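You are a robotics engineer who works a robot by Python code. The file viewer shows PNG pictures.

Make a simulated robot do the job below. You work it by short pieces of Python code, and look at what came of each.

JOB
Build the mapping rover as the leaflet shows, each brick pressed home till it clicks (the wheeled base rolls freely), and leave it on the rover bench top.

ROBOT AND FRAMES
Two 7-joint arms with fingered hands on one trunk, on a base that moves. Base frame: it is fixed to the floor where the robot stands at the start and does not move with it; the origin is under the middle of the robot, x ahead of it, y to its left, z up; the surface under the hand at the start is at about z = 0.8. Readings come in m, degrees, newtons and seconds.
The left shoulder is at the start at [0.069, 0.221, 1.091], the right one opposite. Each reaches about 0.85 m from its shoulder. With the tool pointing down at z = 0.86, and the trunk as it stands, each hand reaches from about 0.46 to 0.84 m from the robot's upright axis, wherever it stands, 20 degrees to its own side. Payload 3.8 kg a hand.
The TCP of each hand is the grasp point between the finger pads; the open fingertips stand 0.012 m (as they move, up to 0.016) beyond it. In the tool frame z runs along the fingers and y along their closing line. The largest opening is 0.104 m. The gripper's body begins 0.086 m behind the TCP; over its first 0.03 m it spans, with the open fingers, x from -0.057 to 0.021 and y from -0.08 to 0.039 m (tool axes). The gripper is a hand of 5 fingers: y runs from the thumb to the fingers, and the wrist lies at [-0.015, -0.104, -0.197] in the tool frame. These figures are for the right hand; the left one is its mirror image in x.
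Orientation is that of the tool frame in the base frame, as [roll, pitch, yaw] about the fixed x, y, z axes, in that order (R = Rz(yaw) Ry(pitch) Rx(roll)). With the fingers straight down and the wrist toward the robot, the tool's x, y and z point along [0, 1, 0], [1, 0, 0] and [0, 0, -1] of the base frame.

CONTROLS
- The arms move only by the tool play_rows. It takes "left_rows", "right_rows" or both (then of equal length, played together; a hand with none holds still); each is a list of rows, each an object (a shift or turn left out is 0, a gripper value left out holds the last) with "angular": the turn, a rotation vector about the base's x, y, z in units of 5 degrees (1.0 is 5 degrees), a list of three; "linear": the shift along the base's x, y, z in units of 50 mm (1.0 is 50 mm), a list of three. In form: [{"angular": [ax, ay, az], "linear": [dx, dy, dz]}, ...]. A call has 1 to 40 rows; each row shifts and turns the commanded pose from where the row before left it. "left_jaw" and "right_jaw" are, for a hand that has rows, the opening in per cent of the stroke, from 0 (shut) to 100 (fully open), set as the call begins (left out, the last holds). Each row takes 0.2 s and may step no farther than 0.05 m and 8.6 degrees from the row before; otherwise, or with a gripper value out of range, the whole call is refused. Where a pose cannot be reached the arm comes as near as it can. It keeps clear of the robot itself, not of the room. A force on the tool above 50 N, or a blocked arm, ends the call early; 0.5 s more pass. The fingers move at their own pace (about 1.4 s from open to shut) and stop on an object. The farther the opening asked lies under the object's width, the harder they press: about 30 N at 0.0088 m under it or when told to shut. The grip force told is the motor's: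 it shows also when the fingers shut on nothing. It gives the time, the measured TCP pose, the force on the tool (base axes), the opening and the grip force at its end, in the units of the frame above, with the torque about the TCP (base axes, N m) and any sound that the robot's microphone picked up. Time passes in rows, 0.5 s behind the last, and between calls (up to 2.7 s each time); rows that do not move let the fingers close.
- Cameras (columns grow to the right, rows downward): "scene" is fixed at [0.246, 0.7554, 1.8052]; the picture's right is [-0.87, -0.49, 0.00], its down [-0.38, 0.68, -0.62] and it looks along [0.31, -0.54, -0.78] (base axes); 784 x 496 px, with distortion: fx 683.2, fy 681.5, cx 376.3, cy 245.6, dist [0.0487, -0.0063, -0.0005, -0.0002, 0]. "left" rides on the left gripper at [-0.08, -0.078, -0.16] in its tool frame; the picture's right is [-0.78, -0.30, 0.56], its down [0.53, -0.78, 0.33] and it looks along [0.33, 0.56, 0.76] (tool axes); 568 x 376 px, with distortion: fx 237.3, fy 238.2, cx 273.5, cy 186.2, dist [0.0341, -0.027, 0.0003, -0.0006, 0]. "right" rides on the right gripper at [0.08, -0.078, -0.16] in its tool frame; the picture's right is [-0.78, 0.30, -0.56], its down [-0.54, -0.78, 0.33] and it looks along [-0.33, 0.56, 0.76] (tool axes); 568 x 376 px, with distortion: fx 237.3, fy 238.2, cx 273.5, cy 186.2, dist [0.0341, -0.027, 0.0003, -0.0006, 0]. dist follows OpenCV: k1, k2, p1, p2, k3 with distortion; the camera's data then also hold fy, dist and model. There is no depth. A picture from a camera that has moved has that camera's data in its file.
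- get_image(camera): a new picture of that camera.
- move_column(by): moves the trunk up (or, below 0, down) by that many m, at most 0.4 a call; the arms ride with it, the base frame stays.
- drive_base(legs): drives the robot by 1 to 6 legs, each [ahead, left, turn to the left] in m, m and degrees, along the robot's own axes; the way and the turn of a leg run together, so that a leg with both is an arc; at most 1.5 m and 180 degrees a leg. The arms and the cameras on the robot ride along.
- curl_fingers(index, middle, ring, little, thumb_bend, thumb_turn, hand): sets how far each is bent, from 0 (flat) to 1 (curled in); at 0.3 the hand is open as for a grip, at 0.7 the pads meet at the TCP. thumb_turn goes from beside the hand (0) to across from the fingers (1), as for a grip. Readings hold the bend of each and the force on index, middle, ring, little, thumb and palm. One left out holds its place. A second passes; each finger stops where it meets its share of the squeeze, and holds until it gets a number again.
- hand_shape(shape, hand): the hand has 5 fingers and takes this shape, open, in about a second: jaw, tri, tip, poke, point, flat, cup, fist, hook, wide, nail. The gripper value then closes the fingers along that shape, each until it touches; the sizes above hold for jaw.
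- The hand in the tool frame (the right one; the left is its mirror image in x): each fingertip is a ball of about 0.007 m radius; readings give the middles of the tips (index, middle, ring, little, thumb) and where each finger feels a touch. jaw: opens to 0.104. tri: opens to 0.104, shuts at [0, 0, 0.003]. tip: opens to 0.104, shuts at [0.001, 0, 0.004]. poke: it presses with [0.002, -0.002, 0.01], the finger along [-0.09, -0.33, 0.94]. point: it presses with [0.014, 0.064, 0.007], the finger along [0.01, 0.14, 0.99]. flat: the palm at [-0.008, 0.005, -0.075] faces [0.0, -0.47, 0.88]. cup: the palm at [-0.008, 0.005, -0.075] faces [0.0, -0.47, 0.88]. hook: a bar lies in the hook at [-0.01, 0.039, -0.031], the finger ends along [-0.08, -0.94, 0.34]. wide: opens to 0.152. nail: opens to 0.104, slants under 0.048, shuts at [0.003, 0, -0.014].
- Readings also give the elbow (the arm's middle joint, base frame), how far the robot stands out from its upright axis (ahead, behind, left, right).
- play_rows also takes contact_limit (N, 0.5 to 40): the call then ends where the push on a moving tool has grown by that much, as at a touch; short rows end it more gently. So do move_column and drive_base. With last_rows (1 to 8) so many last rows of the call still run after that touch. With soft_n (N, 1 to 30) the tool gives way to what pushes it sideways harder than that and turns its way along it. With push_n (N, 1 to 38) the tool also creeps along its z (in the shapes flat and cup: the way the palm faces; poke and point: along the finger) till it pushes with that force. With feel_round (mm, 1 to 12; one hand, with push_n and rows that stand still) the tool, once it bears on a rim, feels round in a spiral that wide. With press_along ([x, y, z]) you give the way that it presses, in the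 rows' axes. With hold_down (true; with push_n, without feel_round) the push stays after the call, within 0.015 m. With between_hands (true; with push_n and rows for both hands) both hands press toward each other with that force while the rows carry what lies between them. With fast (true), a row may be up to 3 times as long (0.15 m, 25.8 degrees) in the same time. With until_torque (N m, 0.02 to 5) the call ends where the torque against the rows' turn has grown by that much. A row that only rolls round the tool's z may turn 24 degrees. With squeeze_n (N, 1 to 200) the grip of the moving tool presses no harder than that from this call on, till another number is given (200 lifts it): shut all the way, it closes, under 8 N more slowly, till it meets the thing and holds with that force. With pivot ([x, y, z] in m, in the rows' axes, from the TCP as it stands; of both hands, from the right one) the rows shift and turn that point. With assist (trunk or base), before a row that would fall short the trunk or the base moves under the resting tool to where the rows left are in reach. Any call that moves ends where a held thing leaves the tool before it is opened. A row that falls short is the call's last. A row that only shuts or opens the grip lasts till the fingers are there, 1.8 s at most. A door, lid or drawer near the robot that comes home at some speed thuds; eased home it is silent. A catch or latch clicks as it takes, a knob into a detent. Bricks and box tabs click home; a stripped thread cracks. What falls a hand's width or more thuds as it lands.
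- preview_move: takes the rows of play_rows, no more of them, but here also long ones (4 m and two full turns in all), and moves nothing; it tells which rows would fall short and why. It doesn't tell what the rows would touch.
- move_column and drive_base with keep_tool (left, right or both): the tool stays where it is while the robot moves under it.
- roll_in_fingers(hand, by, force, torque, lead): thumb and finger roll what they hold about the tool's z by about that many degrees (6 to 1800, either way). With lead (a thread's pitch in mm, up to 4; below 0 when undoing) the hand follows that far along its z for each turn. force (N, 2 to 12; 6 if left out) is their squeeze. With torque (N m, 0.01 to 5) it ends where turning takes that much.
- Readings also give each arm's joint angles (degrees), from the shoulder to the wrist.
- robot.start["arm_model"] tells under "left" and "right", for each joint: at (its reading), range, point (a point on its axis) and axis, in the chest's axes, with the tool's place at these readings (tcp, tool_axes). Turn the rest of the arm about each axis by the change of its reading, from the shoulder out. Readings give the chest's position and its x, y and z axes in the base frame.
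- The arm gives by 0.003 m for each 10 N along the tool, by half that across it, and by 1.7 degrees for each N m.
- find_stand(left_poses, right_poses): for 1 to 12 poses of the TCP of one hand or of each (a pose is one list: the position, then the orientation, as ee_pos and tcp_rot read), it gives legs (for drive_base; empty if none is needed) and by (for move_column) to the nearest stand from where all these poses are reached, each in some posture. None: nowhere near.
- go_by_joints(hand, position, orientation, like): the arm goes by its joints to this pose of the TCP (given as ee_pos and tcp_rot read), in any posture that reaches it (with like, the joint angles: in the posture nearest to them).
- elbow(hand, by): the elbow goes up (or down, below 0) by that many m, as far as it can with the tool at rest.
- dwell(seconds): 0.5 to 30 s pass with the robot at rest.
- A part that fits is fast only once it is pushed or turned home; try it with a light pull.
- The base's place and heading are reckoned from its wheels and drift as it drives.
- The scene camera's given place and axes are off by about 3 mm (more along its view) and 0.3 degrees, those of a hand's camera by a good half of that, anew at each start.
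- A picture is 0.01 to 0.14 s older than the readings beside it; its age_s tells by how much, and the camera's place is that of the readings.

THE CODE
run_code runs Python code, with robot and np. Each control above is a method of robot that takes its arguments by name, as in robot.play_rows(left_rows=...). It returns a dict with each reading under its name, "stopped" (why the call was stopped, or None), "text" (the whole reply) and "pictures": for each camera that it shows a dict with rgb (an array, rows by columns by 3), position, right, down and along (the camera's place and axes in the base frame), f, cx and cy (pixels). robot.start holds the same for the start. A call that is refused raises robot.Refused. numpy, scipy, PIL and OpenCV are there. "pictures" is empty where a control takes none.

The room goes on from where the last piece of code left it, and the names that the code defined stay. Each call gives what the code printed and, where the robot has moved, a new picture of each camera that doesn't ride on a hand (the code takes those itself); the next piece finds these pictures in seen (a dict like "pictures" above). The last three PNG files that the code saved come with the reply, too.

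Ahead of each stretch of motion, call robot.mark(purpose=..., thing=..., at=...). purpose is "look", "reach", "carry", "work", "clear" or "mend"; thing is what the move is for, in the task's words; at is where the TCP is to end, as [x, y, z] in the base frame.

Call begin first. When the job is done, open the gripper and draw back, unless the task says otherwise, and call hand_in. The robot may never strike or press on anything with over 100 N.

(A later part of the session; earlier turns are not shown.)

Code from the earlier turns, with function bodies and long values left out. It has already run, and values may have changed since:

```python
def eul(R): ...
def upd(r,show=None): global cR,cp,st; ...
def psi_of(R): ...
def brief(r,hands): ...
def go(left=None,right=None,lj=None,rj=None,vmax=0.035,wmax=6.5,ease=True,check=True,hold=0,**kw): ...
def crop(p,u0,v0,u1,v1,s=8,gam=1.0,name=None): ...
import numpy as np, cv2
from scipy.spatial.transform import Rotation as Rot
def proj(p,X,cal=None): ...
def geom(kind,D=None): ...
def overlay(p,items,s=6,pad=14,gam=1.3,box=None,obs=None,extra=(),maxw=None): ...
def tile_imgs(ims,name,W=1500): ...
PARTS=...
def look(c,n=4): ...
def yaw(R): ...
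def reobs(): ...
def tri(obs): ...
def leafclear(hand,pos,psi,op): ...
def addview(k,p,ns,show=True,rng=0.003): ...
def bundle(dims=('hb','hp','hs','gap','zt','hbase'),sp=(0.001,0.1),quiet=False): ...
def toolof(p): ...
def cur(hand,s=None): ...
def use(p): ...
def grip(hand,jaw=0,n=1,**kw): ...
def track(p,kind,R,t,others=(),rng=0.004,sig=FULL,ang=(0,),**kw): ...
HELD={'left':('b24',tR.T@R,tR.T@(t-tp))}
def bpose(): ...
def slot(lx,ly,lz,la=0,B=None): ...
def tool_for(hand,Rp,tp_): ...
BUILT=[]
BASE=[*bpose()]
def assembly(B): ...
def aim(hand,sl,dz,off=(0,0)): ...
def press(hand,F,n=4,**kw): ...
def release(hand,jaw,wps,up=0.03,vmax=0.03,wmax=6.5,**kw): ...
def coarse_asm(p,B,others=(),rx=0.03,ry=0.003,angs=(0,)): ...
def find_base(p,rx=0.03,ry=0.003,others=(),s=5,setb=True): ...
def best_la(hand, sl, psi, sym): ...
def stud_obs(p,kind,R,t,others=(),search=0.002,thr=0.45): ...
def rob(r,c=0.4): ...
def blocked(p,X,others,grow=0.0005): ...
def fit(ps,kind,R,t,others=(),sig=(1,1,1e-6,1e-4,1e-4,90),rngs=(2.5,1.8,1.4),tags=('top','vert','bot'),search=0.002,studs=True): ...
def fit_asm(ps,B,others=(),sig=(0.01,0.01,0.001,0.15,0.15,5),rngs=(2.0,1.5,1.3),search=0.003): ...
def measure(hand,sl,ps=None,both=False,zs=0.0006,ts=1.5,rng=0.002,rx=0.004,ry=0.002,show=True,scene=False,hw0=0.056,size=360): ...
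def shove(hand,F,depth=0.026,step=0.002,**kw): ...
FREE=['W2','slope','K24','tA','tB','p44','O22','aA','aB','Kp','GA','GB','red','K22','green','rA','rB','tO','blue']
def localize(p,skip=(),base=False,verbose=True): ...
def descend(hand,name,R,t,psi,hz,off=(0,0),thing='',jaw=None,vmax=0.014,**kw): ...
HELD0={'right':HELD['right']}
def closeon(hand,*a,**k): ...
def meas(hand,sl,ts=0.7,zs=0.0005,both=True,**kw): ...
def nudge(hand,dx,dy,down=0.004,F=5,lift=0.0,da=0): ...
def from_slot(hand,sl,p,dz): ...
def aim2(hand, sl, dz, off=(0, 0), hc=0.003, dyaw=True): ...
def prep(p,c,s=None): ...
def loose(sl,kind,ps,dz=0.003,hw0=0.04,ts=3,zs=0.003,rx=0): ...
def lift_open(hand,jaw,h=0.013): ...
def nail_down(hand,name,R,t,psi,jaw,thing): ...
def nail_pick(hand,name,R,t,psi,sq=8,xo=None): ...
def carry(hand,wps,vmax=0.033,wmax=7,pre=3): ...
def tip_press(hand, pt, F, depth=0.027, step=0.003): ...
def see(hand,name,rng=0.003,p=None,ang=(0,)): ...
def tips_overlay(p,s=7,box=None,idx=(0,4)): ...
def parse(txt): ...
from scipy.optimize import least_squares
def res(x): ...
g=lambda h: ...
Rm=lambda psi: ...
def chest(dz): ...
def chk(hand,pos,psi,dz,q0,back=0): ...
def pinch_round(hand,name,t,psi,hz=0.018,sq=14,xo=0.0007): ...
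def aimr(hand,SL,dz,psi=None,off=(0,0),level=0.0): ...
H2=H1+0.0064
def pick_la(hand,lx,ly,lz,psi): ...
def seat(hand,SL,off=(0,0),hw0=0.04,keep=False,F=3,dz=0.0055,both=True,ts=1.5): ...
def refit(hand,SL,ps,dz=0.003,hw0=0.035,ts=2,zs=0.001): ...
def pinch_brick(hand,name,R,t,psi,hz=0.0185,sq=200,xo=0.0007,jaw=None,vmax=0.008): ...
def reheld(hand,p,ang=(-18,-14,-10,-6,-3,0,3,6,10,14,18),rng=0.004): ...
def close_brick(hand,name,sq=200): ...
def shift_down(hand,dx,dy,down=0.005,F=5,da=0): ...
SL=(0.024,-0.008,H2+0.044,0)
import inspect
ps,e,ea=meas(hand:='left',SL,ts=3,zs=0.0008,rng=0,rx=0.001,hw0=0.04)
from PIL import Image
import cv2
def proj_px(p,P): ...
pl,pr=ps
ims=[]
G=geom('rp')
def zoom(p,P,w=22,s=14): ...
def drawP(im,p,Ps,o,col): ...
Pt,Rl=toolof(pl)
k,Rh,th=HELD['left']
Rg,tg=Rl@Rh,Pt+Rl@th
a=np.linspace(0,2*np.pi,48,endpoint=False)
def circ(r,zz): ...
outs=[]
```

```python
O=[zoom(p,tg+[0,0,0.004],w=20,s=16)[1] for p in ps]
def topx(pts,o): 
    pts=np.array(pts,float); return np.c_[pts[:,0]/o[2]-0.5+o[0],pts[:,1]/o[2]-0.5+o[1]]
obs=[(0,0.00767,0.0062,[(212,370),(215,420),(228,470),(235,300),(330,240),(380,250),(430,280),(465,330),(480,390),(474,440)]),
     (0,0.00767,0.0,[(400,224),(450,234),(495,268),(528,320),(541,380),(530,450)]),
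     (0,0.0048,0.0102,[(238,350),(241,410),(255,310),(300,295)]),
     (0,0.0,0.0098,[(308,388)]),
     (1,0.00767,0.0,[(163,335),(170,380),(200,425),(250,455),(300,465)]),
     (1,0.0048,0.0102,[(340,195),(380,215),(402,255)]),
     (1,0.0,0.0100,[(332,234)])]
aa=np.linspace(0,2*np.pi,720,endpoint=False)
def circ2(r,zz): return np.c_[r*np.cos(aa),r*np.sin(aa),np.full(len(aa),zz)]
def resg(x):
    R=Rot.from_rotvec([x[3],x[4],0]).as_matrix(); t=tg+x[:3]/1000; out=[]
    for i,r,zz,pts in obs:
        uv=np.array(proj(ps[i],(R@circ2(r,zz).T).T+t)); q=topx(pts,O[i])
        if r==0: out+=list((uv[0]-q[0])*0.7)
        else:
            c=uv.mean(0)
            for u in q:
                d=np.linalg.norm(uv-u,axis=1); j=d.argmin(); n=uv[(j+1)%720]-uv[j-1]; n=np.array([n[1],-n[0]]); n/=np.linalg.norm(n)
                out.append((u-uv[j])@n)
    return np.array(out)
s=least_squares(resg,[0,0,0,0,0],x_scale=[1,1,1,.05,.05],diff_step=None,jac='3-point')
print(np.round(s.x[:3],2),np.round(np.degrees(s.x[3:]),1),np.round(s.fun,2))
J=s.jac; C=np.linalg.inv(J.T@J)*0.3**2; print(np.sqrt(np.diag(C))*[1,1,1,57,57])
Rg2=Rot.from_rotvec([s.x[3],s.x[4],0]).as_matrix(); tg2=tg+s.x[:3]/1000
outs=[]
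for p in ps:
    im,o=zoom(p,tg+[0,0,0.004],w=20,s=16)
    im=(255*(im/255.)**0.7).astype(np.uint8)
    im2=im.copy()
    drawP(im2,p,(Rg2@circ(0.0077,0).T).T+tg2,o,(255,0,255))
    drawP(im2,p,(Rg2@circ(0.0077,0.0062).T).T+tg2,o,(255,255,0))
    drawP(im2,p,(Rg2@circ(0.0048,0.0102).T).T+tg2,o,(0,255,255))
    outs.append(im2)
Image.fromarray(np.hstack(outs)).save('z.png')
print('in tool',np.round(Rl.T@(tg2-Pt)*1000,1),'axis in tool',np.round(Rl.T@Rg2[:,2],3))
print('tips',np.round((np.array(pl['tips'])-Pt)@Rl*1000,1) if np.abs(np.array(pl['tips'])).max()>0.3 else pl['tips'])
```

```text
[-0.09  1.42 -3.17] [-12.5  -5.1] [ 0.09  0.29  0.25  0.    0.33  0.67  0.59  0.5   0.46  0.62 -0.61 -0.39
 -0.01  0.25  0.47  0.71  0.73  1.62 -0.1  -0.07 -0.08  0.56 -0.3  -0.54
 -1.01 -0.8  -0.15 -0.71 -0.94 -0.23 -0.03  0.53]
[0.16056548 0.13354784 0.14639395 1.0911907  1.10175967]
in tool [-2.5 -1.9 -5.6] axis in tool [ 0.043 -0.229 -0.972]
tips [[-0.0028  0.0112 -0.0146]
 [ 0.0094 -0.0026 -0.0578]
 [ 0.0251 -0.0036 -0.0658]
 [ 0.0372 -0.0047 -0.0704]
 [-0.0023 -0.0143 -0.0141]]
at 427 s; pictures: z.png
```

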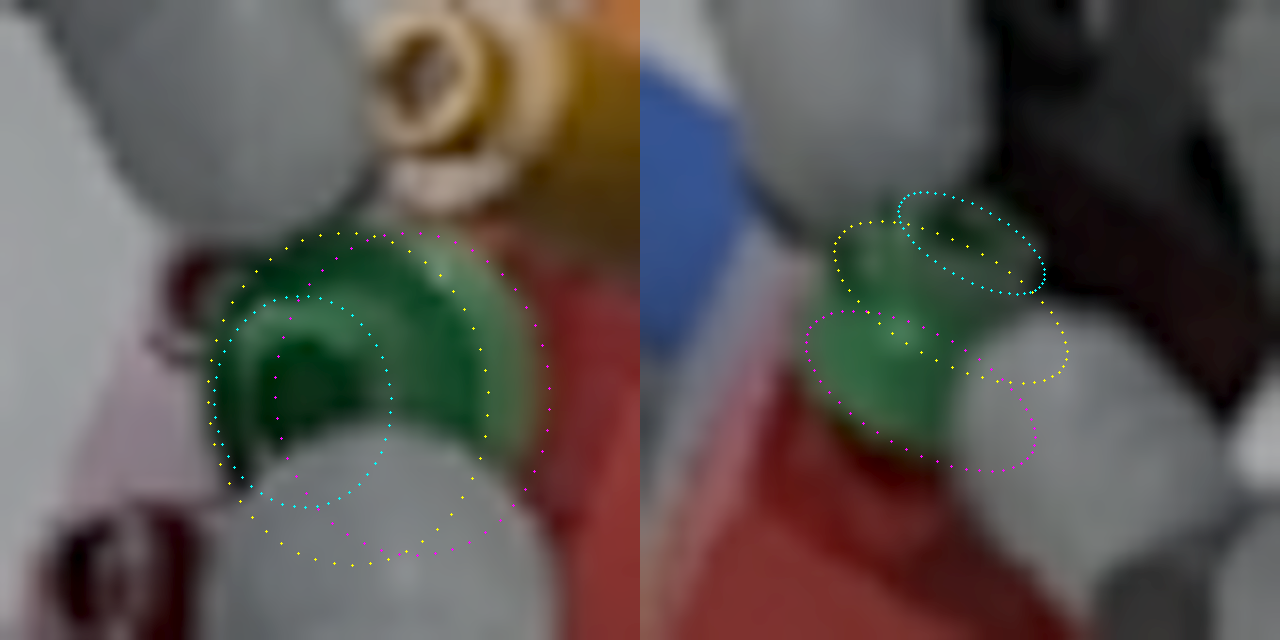

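```python
HELD['left']=('rp',Rl.T@Rg2,Rl.T@(tg2-Pt)); HELD0['left']=HELD['left']
def offs(hand,SL,p):
    Pt,Rl=toolof(p); k,Rh,th=HELD[hand]; Rs,ts_=slot(*SL,BASE)
    e=BASE[0].T@(Pt+Rl@th-ts_); ax=BASE[0].T@(Rl@Rh)[:,2]
    print('offs',np.round(e*1000,2),'axis',np.round(np.degrees(ax[:2]),1)); return e
use(pl)
offs('left',SL,pl)
print(cur('left')[0],Pt)
pos,Rr=aimr('left',SL,0.0058,level=0.45)
print(pos,np.round(eul(Rr),1), np.round(eul(cur('left')[1]),1))
robot.mark(purpose='carry',thing='green round plate',at=[float(x) for x in pos])
r=go(left=[(pos,Rr)],vmax=0.003,wmax=2)
ps=[look('left'),look('right')]
for q in ps: localize(q,verbose=False)
offs('left',SL,ps[0])
def showg(ps,hand='left',SL=SL,w=24,s=13,name='z.png',h=0.0062):
    Pt,Rl=toolof(ps[0]); k,Rh,th=HELD[hand]; Rg,tg=Rl@Rh,Pt+Rl@th
    Rs,ts_=slot(*SL,BASE)
    outs=[]
    for p in ps:
        im,o=zoom(p,tg+[0,0,0.002],w=w,s=s)
        im=(255*(im/255.)**0.7).astype(np.uint8)
        im2=im.copy()
        drawP(im2,p,(Rg@circ(0.0077,0).T).T+tg,o,(255,0,255))
        drawP(im2,p,(Rg@circ(0.0077,h).T).T+tg,o,(255,255,0))
        drawP(im2,p,(Rg@circ(0.0048,h+0.004).T).T+tg,o,(0,255,255))
        for dx,dy in [(0,0),(0,0.016),(-0.016,0),(-0.016,0.016)]:
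            drawP(im2,p,(Rs@(circ(0.0048,0.004)[::2]+[dx,dy,0]).T).T+ts_,o,(255,255,255))
        outs.append(np.hstack([im,im2]))
    Image.fromarray(np.vstack(outs)).save(name)
showg(ps)
```

```text
offs [-0.83 -1.1   8.16] axis [-10.9  -7.9]
[0.40633305 0.08360839 0.90600753] [0.40633305 0.08360839 0.90600753]
[0.40697616 0.08309815 0.90353186] [-174.1   -1.    33.7] [-180.     0.2   33.8]
t=428.4 stopped=None
 left pos [0.4055, 0.0831, 0.9016] rot [-174.1, -0.9, 33.8] psi -56.1 F [1.0, -0.2, 3.3] T [0.02, 0.02, 0.02] open 0.0115 grip 6.9 ff [6.3, 0.0, 0.0, 0.0, 8.1, 0.0]
   tips [[-0.0042, 0.0107, -0.0158], [0.0094, -0.0026, -0.0578], [-0.0034, -0.0152, -0.0152]] q [33, 38, -35, 124, 53, -86, -3]
  >> left_touch: [[-0.0019, 0.0053, -0.0085], -, -, -, [-0.0017, -0.0095, -0.0082]]
  >> right_touch: [[0.0005, 0.0149, 0.004], -, -, -, [0.0016, -0.0175, 0.0031]]
  >> left joints allow a turn about the tool's z of: [190.0, -70.0]
offs [1.11 0.23 4.56] axis [-6.  -4.4]
at 428 s; pictures: scene, z.png
```

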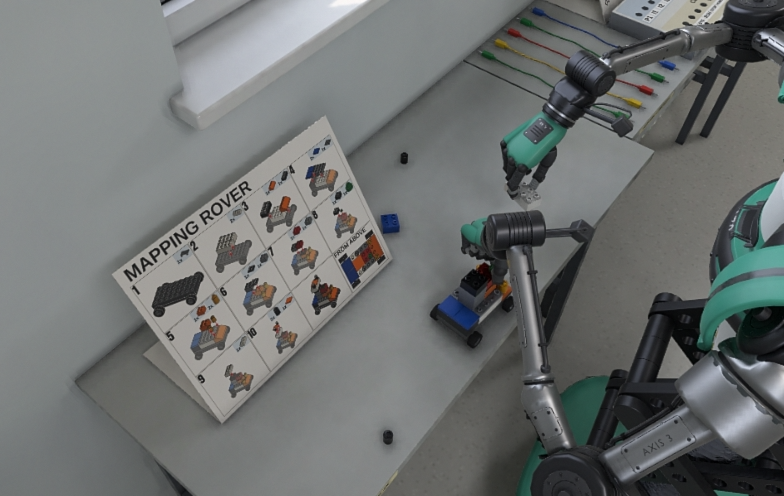

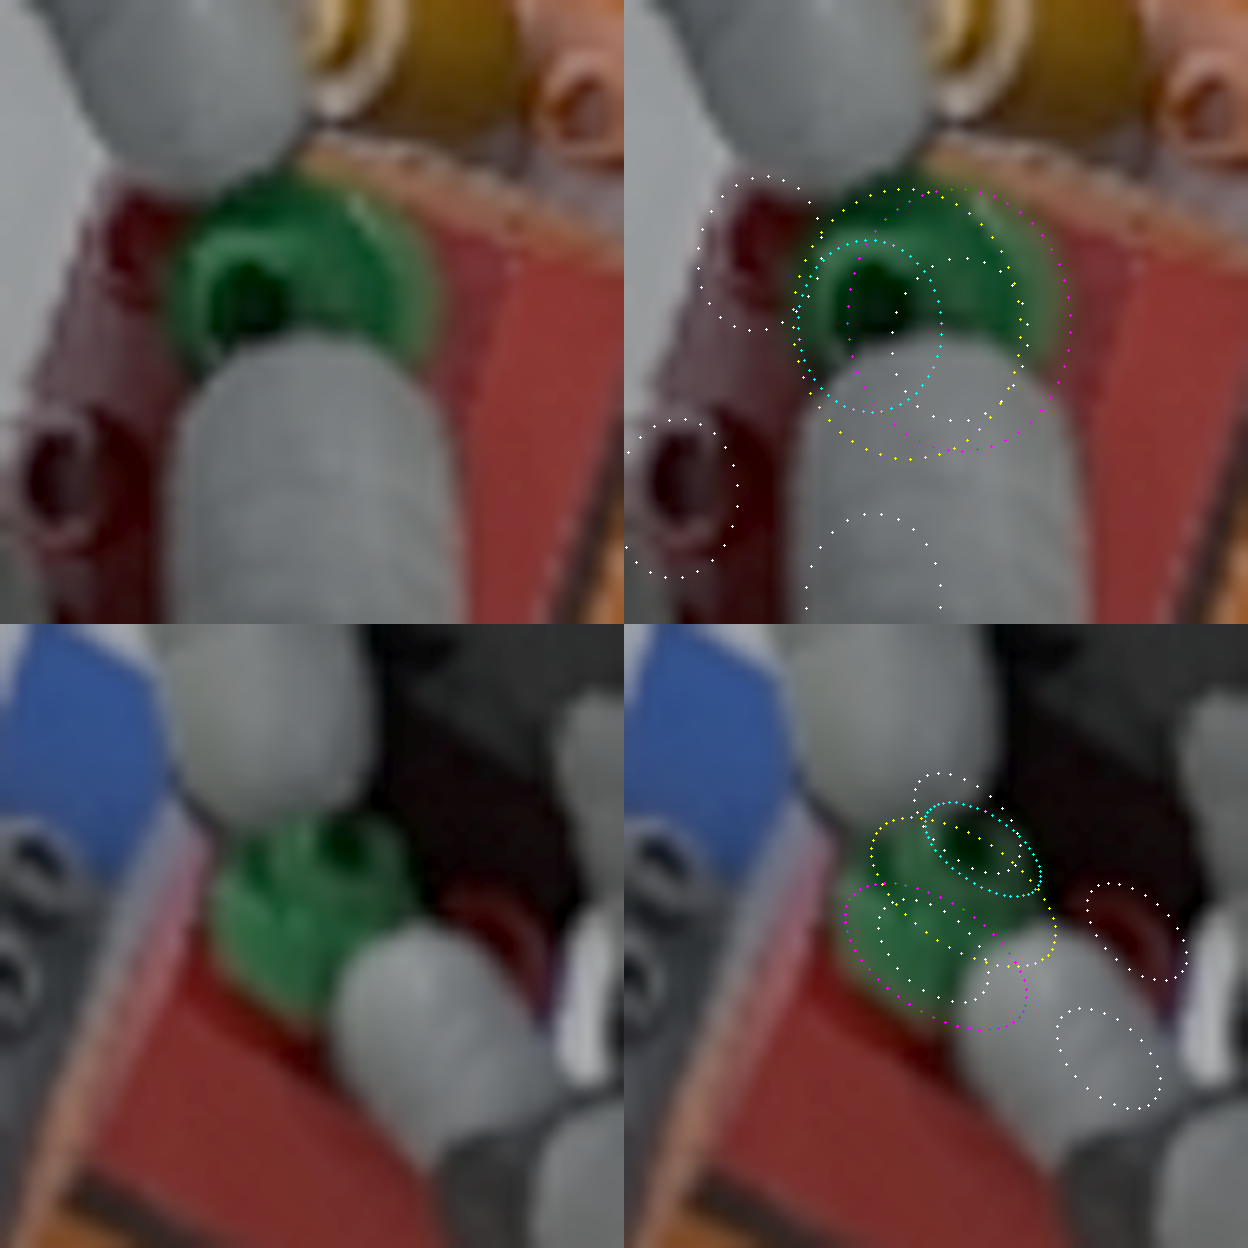

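```python
def manfit(ps,obs,hand='left',w=24,s=13,pr=None):
    Pt,Rl=toolof(ps[0]); k,Rh,th=HELD[hand]; Rg,tg=Rl@Rh,Pt+Rl@th
    O=[zoom(p,tg+[0,0,0.002],w=w,s=s)[1] for p in ps]
    def resg(x):
        R=Rot.from_rotvec([x[3],x[4],0]).as_matrix(); t=tg+x[:3]/1000; out=[]
        for i,r,zz,pts in obs:
            uv=np.array(proj(ps[i],(R@circ2(r,zz).T).T+t)); q=topx(pts,O[i])
            if r==0: out+=list((uv[0]-q[0])*0.7)
            else:
                for u in q:
                    d=np.linalg.norm(uv-u,axis=1); j=d.argmin(); n=uv[(j+1)%720]-uv[j-1]; n=np.array([n[1],-n[0]]); n/=np.linalg.norm(n)
                    out.append((u-uv[j])@n)
        return np.array(out)
    s_=least_squares(resg,[0,0,0,0,0],x_scale=[1,1,1,.05,.05],jac='3-point')
    print(np.round(s_.x[:3],2),np.round(np.degrees(s_.x[3:]),1),'rms',np.round(np.sqrt((s_.fun**2).mean()),2))
    R2=Rot.from_rotvec([s_.x[3],s_.x[4],0]).as_matrix(); t2=tg+s_.x[:3]/1000
    return (k,Rl.T@R2,Rl.T@(t2-Pt))
obs=[(0,0.00767,0.0062,[(165,300),(170,350),(180,250),(215,200),(300,178),(350,205),(385,250),(400,300),(395,345)]),
     (0,0.00767,0.0,[(330,178),(380,195),(420,235),(441,295),(436,350)]),
     (0,0.0048,0.0102,[(178,290),(183,335),(193,250),(235,228),(270,233)]),
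     (0,0.0,0.0098,[(250,302)]),
     (1,0.00767,0.0,[(210,280),(215,320),(245,365),(290,392),(330,400)]),
     (1,0.0048,0.0102,[(350,188),(385,203),(412,240)]),
     (1,0.0,0.0100,[(348,222)])]
HELD['left']=manfit(ps,obs); print(np.round(HELD['left'][2]*1000,1))
offs('left',SL,ps[0])
B0=[BASE[0].copy(),BASE[1].copy()]
for p in ps:
    o=find_base(p,0.002,0.001)
    print(np.round(BASE[1]*1000,1),np.round(eul(BASE[0]),2))
    BASE[0],BASE[1]=B0[0].copy(),B0[1].copy()
print(np.round(B0[1]*1000,1))
showg(ps)
```

```text
[-0.06 -0.49  0.46] [-4.7 -4.9] rms 0.39
[-2.8 -1.6 -6.1]
offs [1.6  0.29 5.01] axis [-3.4 -5.9]
left base [417.1 103.2 801.9] [  -0.08   -0.03 -103.61] (0.08, 5, 507) moved [1.1 0.1 0. ]
[417.1 103.2 801.9] [  -0.08   -0.03 -103.61]
right base [416.2 103.1 801.4] [   0.06   -0.04 -103.64] (0.12, 6, 304) moved [ 1.4 -0.8 -0.4]
[416.2 103.1 801.4] [   0.06   -0.04 -103.64]
[417.3 104.3 801.9]
at 428 s; pictures: z.png
```

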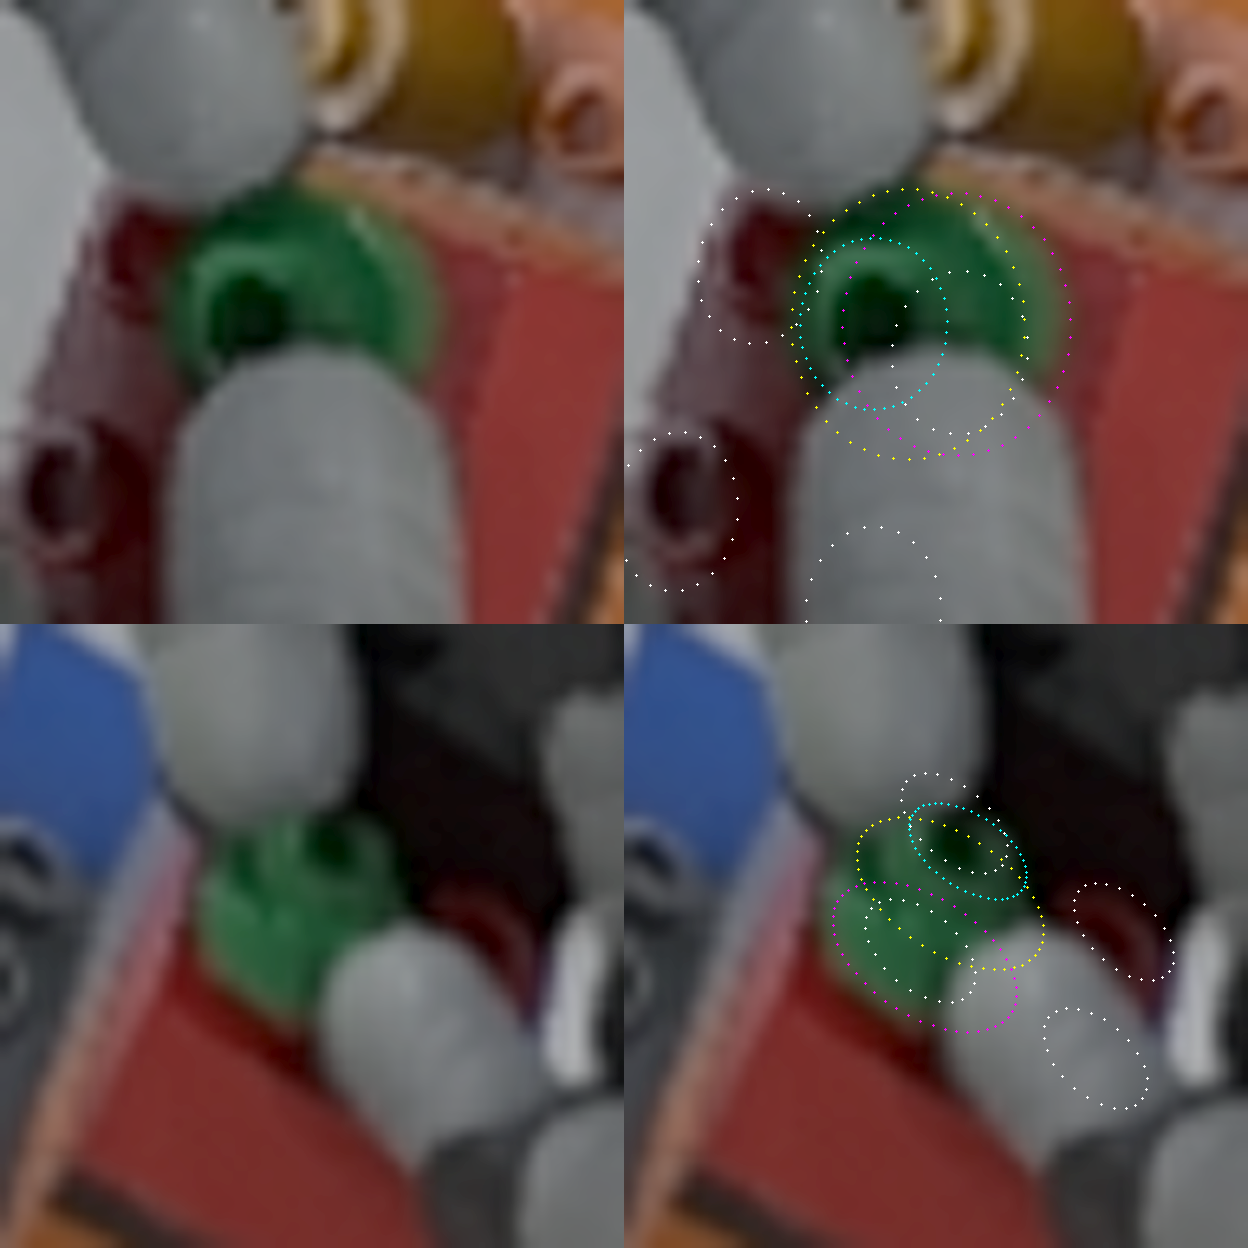

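```python
find_base(ps[0],0.002,0.001)
robot.mark(purpose='work',thing='green round plate',at=[0.405,0.083,0.897])
r=nudge('left',-0.0002,-0.0007,down=0.0045,F=3.5)
ps=[look('left'),look('right')]
for q in ps: localize(q,verbose=False)
find_base(ps[0],0.002,0.001)
offs('left',SL,ps[0])
showg(ps)
```

```text
left base [417.1 103.2 801.9] [  -0.08   -0.03 -103.61] (0.08, 5, 507) moved [1.1 0.1 0. ]
t=430.0 stopped=stopped in row 5 (left hand): the force on the tool changed by as much as was asked; the commanded pose now lies on the row's line, as far along as the tool got
 left pos [0.4063, 0.0831, 0.9003] rot [-174.1, -0.8, 33.8] psi -56.1 F [-0.1, 0.1, 2.2] T [-0.01, -0.03, -0.03] open 0.0115 grip 6.7 ff [5.5, 0.0, 0.0, 0.0, 6.6, 0.0]
   tips [[-0.0043, 0.0119, -0.0144], [0.0094, -0.0026, -0.0578], [-0.0034, -0.0141, -0.0156]] q [33, 38, -35, 124, 53, -86, -3]
  >> left_touch: [[-0.0023, 0.0069, -0.0094], -, -, -, [-0.0024, -0.0089, -0.0086]]
  >> right_touch: [[-0.0004, 0.0146, 0.0037], -, -, -, [0.0013, -0.0169, 0.0029]]
  >> left joints allow a turn about the tool's z of: [190.0, -70.0]
  >> stopped in row 5 (left hand): the force on the tool changed by as much as was asked; the commanded pose now lies on the row's line, as far along as the tool got
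left base [417.8 105.4 801.2] [  -0.1     0.01 -103.54] (0.08, 5, 498) moved [-2.2  0.1 -0.6]
offs [0.23 0.09 4.03] axis [-3.3 -5.9]
at 430 s; pictures: scene, z.png
```

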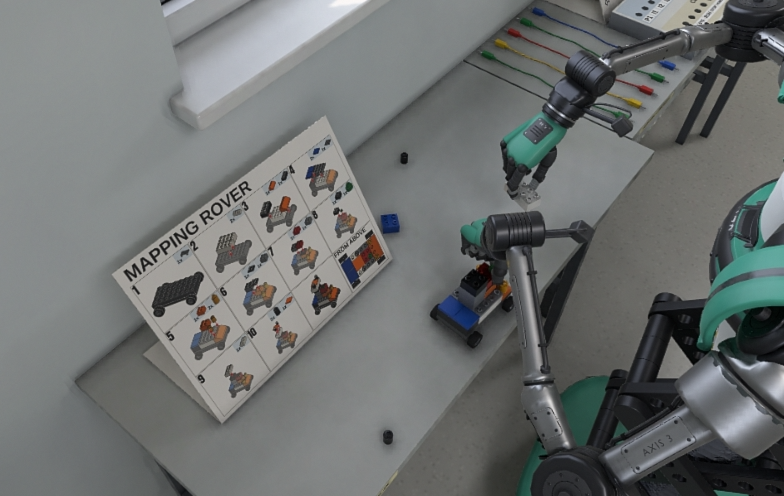

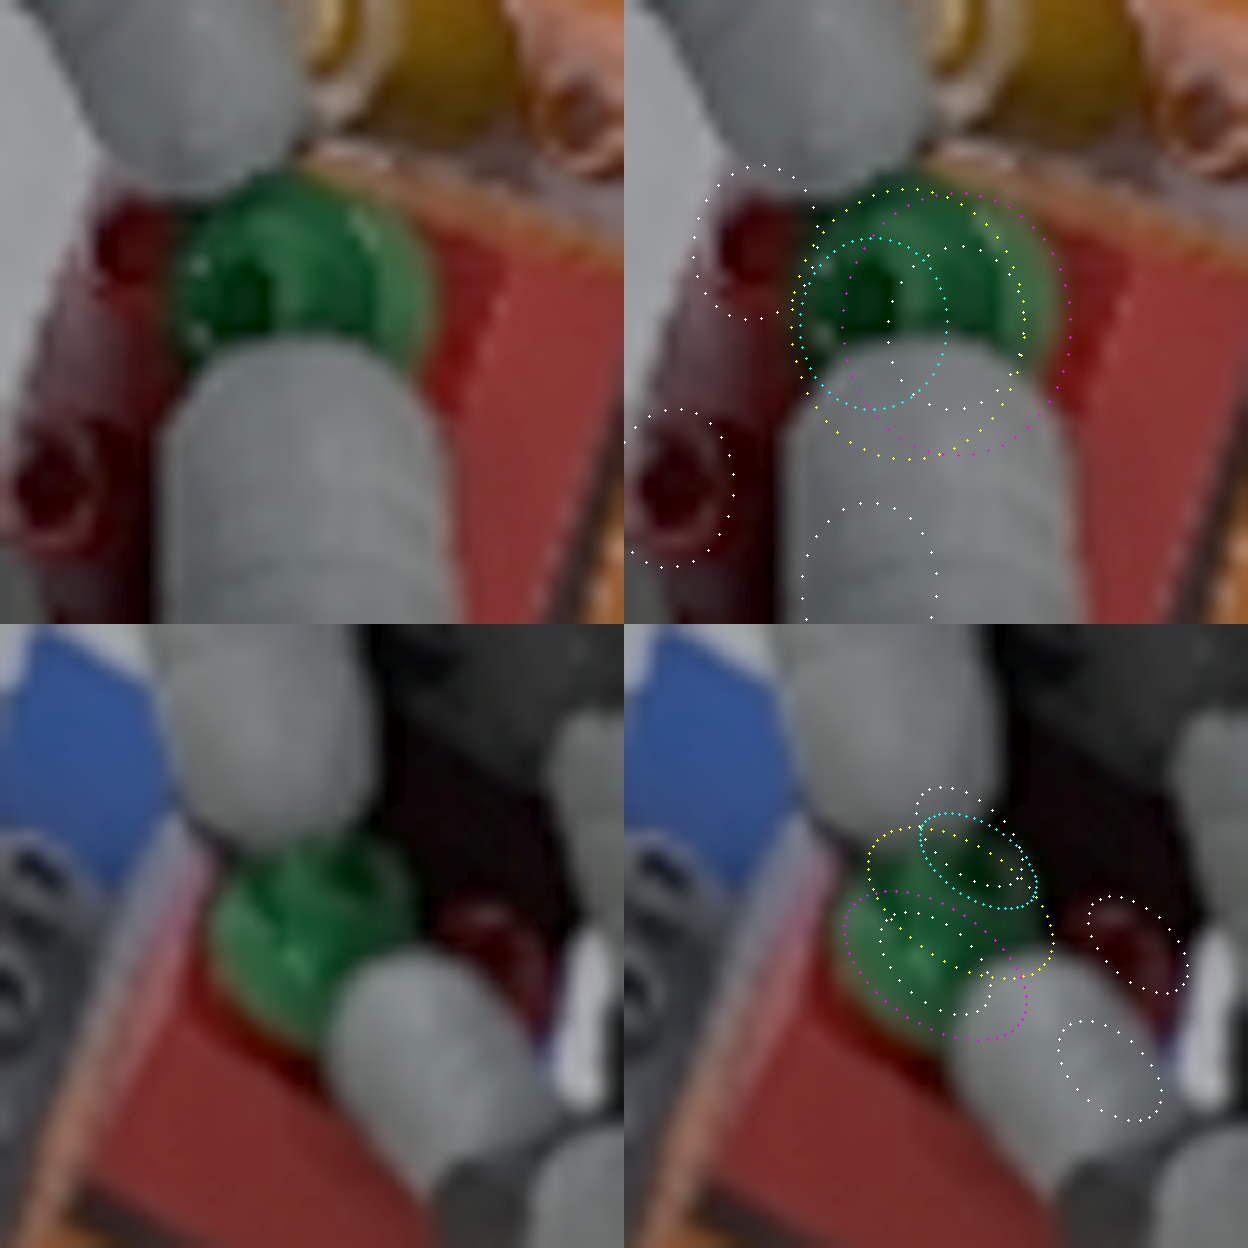

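```python
obs=[(0,0.00767,0.0062,[(375,290),(370,335),(355,235),(320,195),(165,300),(170,345),(185,235)]),
     (0,0.00767,0.0,[(330,182),(380,200),(418,245),(436,300),(430,355)]),
     (0,0.0,0.0098,[(238,297)]),
     (1,0.00767,0.0,[(208,305),(215,345),(245,390),(290,422),(325,430)]),
     (1,0.0048,0.0102,[(350,205),(390,225),(415,262)]),
     (1,0.0,0.0100,[(348,250)])]
HELD['left']=manfit(ps,obs); print(np.round(HELD['left'][2]*1000,1))
offs('left',SL,ps[0])
showg(ps)
```

```text
[ 0.42 -0.48 -0.73] [-2.2  2.4] rms 0.69
[-2.7 -0.9 -5.5]
offs [0.6  0.6  3.31] axis [-2.7  1.8]
at 430 s; pictures: z.png
```

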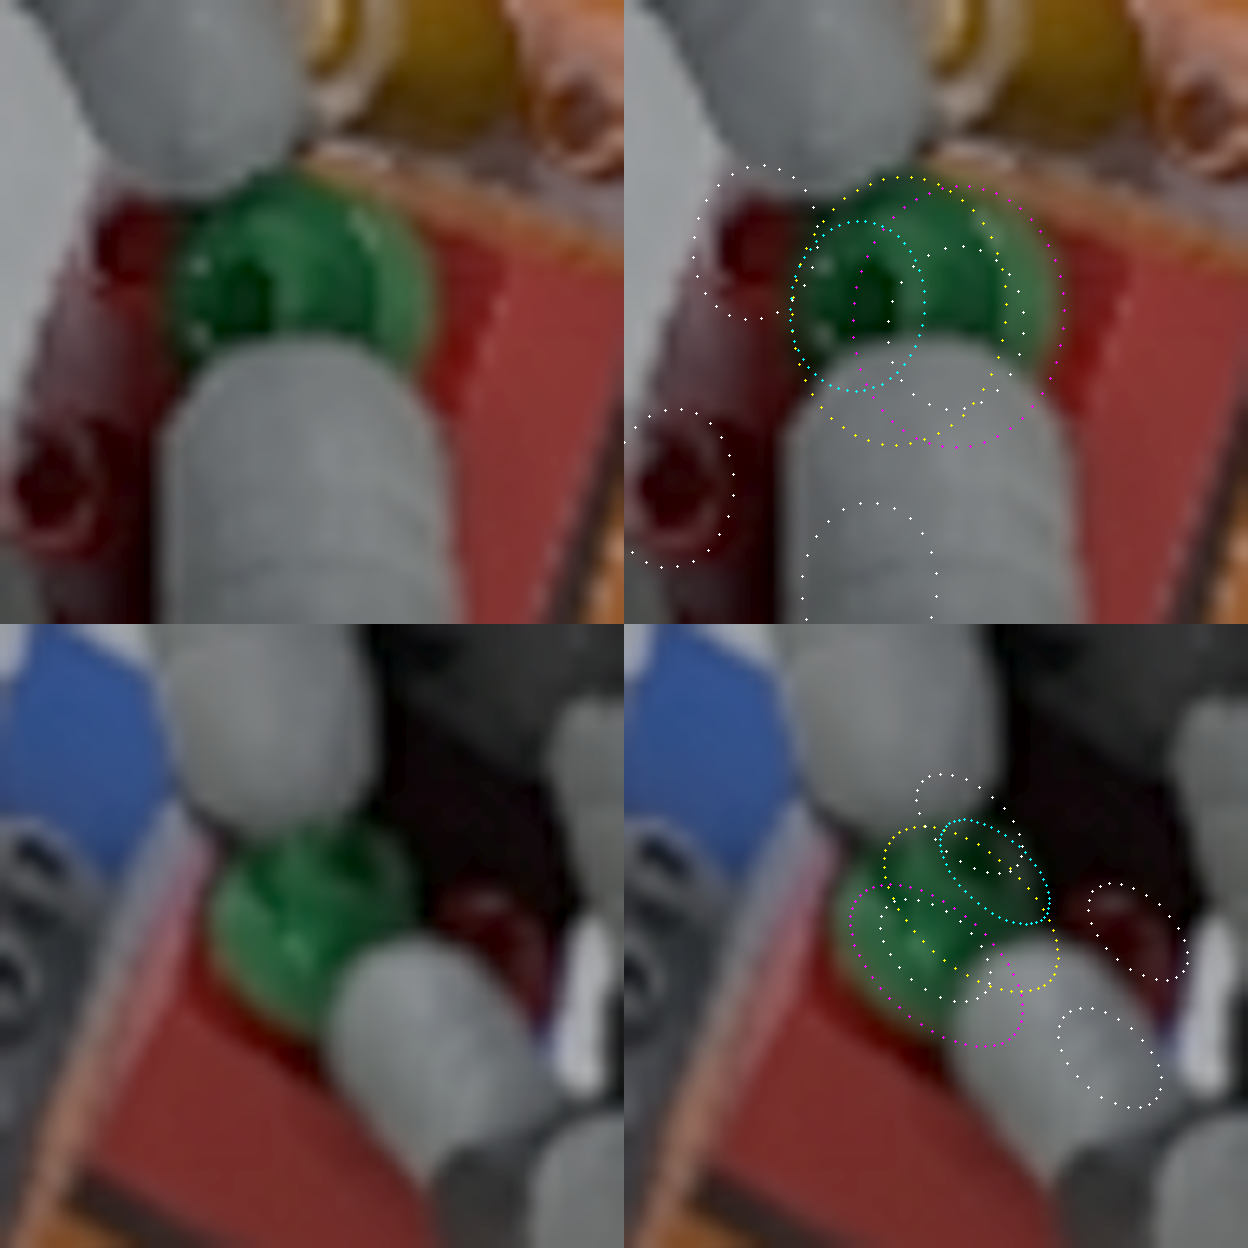

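```python
robot.mark(purpose='work',thing='green round plate',at=[0.406,0.083,0.896])
r=shove('left',12,depth=0.014,step=0.002,squeeze_n=17,left_jaw=0)
ps=[look('left'),look('right')]
for q in ps: localize(q,verbose=False)
find_base(ps[0],0.002,0.001)
offs('left',SL,ps[0])
showg(ps)
```

```text
t=431.8 stopped=stopped in row 6 (left hand): the force on the tool changed by as much as was asked; the commanded pose now lies on the row's line, as far along as the tool got
 left pos [0.407, 0.0815, 0.8964] rot [-174.2, -0.9, 33.8] psi -56.1 F [0.0, -0.2, 2.5] T [0.0, 0.01, -0.03] open 0.0094 grip 17.3 ff [14.3, 0.0, 0.0, 0.0, 15.3, 0.0]
   tips [[-0.008, 0.0109, -0.012], [0.0094, -0.0026, -0.0578], [-0.0034, -0.0141, -0.0156]] q [33, 38, -35, 124, 52, -85, -3]
  >> left_touch: [[-0.006, 0.0074, -0.0076], -, -, -, [-0.0025, -0.0092, -0.0108]]
  >> right_touch: [[-0.0006, 0.0149, 0.0035], -, -, -, [-0.0007, -0.0172, 0.0039]]
  >> left joints allow a turn about the tool's z of: [190.0, -70.0]
  >> heard: click
  >> stopped in row 6 (left hand): the force on the tool changed by as much as was asked; the commanded pose now lies on the row's line, as far along as the tool got
left base [417.6 103.3 802.6] [   0.     -0.01 -103.71] (0.08, 0, 328) moved [2.  0.3 1.4]
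offs [ 1.14  2.29 -2.02] axis [-2.9  1.8]
at 432 s; pictures: scene, z.png
```

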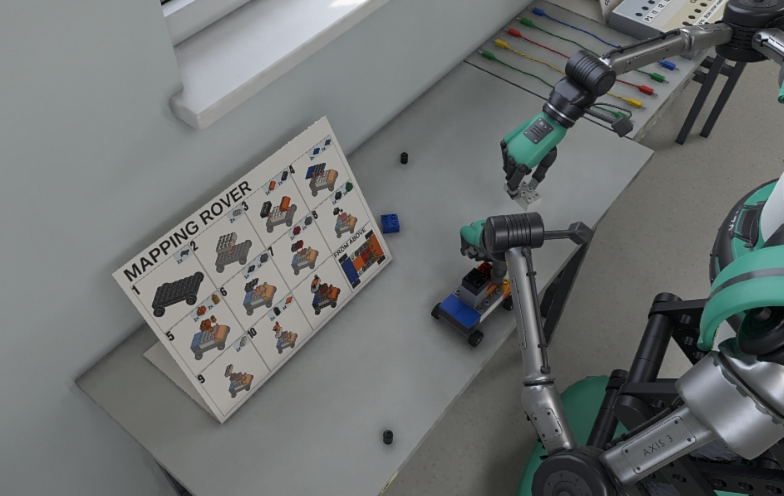

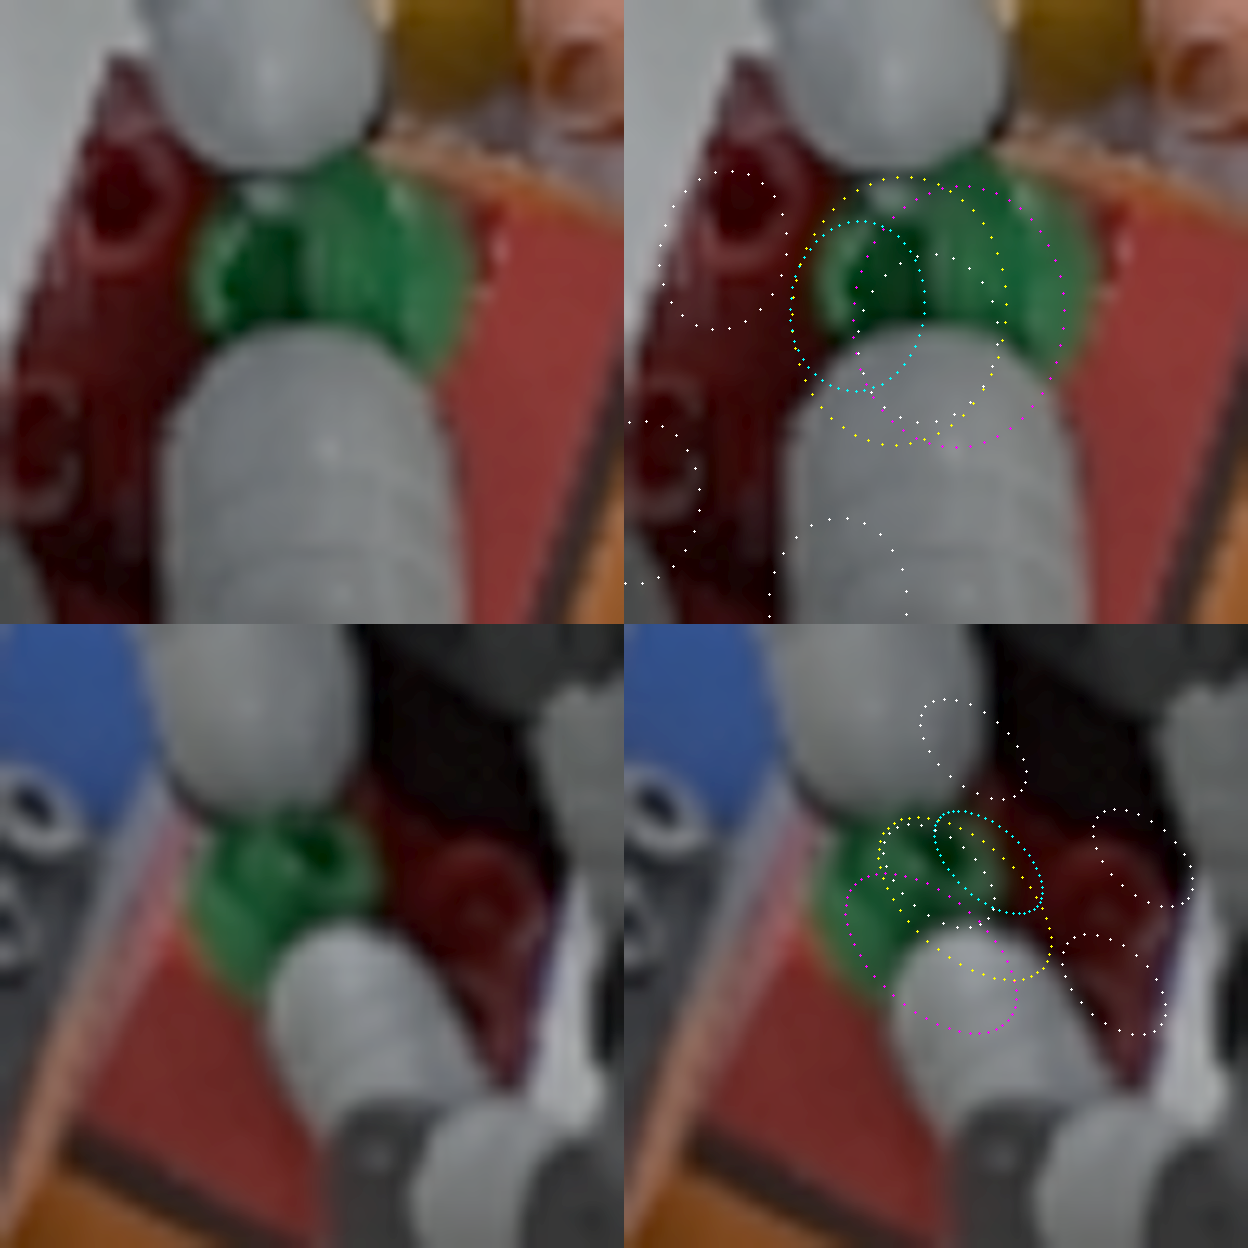

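```python
robot.mark(purpose='clear',thing='green round plate',at=[0.408,0.085,0.92])
rows=[{'linear':[0,0,0.0005/0.05]},{'linear':[0,0,0.0008/0.05]},{'linear':[0,0,0.004/0.05]},{'linear':[0,0,0.009/0.05]},{'linear':[0,0,0.012/0.05]},{'linear':[0,0,0.008/0.05]}]
r=upd(robot.play_rows(left_rows=rows,left_jaw=24)); brief(r,['left'])
HELD.pop('left',None)
print(BUILT[-3:])
BUILT.append(('green','rp',)+tuple(SL)) if len(BUILT[-1])==6 else print('format?')
ps=[look('left'),look('right')]
for q in ps: localize(q,verbose=False)
find_base(ps[0],0.005,0.002)
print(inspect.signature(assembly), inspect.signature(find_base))
```

```text
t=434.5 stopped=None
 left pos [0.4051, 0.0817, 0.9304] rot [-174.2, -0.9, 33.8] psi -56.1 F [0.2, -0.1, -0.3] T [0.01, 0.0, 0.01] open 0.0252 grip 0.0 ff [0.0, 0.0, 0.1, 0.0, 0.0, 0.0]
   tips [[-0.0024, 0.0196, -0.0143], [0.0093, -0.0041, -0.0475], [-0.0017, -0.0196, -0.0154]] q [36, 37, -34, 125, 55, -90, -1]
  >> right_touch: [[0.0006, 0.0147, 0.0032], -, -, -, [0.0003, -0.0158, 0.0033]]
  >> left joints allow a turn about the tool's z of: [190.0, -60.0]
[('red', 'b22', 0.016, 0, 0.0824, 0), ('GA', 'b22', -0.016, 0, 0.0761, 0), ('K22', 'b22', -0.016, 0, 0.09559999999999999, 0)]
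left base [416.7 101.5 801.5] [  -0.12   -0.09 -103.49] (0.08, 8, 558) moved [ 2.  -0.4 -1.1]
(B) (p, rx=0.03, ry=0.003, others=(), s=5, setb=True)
at 435 s; pictures: scene
```

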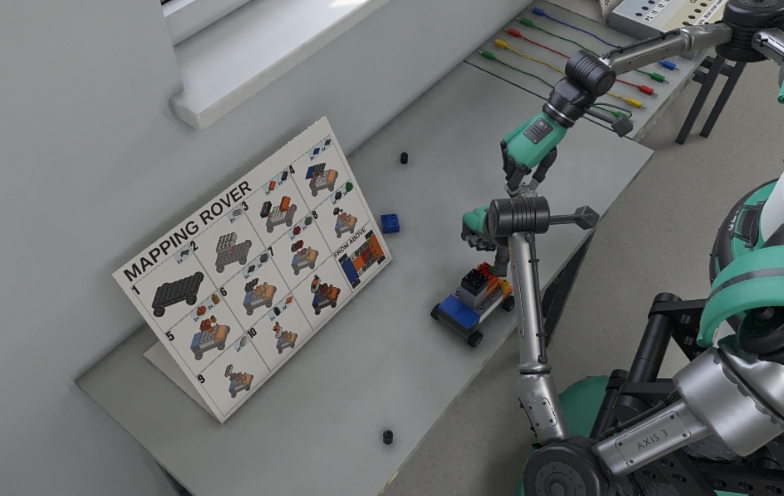

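```python
print(BUILT)
A=assembly(BASE); print(type(A), len(A), [type(x) for x in A[0]])
ims=[overlay(p,[(x[0],x[1],x[2]) for x in A],s=5,pad=6) for p in ps]
tile_imgs(ims,'a.png')
print(PARTS['rA'],PARTS['rB'],PARTS['tO'],FREE)
```

```text
[('W1', 'b24', 0, 0.016, 0.032, 0), ('W3', 'b24', 0, -0.016, 0.032, 0), ('slope', 'slope', 0.048, 0, 0.032, 0), ('K24', 'b24', -0.048, 0, 0.032, 90), ('tA', 't22', -0.048, 0.016, 0.051199999999999996, 0), ('tB', 't22', -0.048, -0.016, 0.051199999999999996, 0), ('p44', 'p44', 0, 0, 0.051199999999999996, 0), ('aA', 'r11', 0.04, 0.024, 0.051199999999999996, 0), ('aB', 'r11', 0.04, -0.024, 0.051199999999999996, 0), ('O22', 'b22', 0.016, 0, 0.0576, 0), ('Kp', 'p22', 0.016, 0, 0.0768, 0), ('GB', 'b22', -0.016, 0, 0.0576, 0), ('red', 'b22', 0.016, 0, 0.0824, 0), ('GA', 'b22', -0.016, 0, 0.0761, 0), ('K22', 'b22', -0.016, 0, 0.09559999999999999, 0), ('green', 'rp', 0.024, -0.008, 0.1016, 0)]
<class 'list'> 17 [<class 'str'>, <class 'numpy.ndarray'>, <class 'numpy.ndarray'>]
['r11', np.float64(0.4345681805545082), np.float64(0.3793326430457485), np.float64(1.4961973620312993e-16)] ['r11', np.float64(0.6966013643683088), np.float64(-0.16699971873391176), np.float64(-3.358270290255094e-17)] ['t22', np.float64(0.41499799177096475), np.float64(-0.07455845152573237), np.float64(-6.299888757618195)] ['rA', 'rB', 'tO', 'blue']
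at 435 s; pictures: a.png
```

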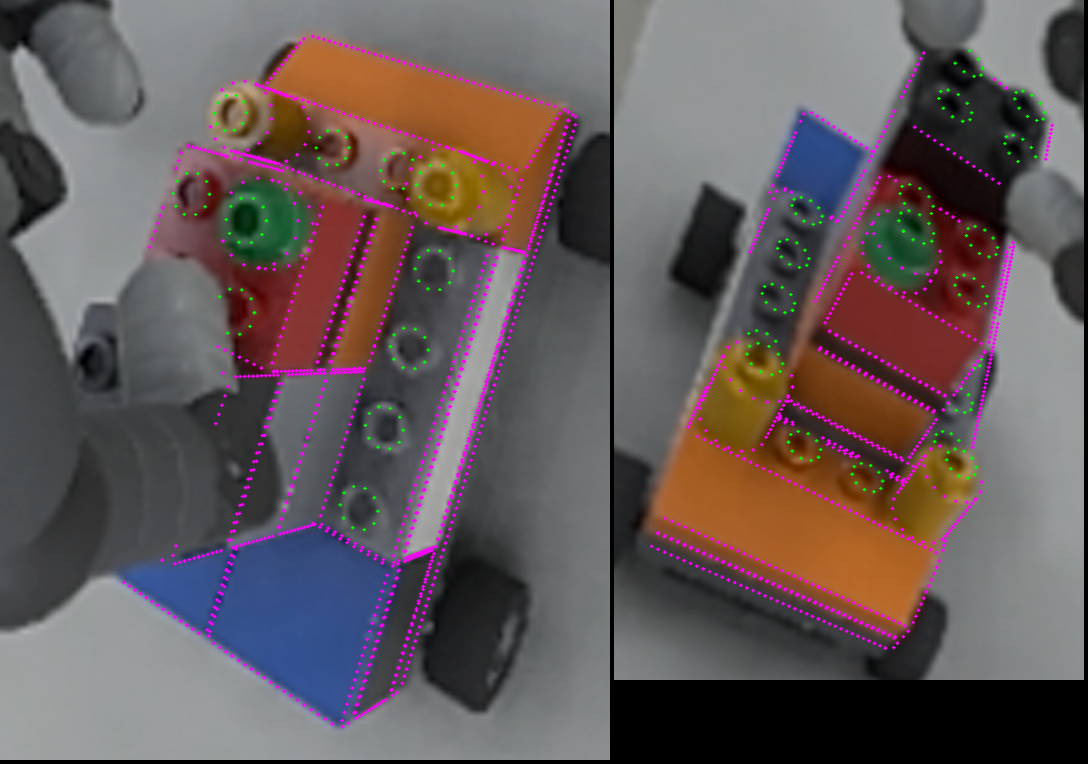

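```python
reheld('right',ps[1])
Pt,Rl=toolof(ps[1]); k,Rh,th=HELD['right']
im=overlay(ps[1],[(k,Rl@Rh,Pt+Rl@th)],s=6)
im2=overlay(ps[0],[(k,Rl@Rh,Pt+Rl@th)],s=6) if False else None
tile_imgs([im],'o.png')
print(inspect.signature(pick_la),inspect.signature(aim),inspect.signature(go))
use(ps[1]); use(ps[0])
SL=pick_la('right',-0.016,0,H2+0.057,78); print(SL)
posR,RR=aim('right',SL,0.016); print(posR,psi_of(RR),np.round(eul(RR),1))
print(cur('left'),cur('right'))
```

```text
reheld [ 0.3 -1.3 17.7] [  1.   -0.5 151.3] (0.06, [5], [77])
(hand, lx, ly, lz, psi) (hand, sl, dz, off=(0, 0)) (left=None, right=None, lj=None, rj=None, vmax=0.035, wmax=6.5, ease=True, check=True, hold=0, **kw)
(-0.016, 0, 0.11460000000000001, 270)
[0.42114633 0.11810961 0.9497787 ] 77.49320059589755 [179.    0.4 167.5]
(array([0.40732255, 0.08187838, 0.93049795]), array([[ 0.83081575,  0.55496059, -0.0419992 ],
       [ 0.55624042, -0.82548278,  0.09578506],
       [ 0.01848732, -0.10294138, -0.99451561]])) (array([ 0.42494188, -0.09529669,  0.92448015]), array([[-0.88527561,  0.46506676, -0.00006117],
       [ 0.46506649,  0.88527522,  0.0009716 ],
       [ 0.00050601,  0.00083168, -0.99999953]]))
at 435 s; pictures: o.png
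```

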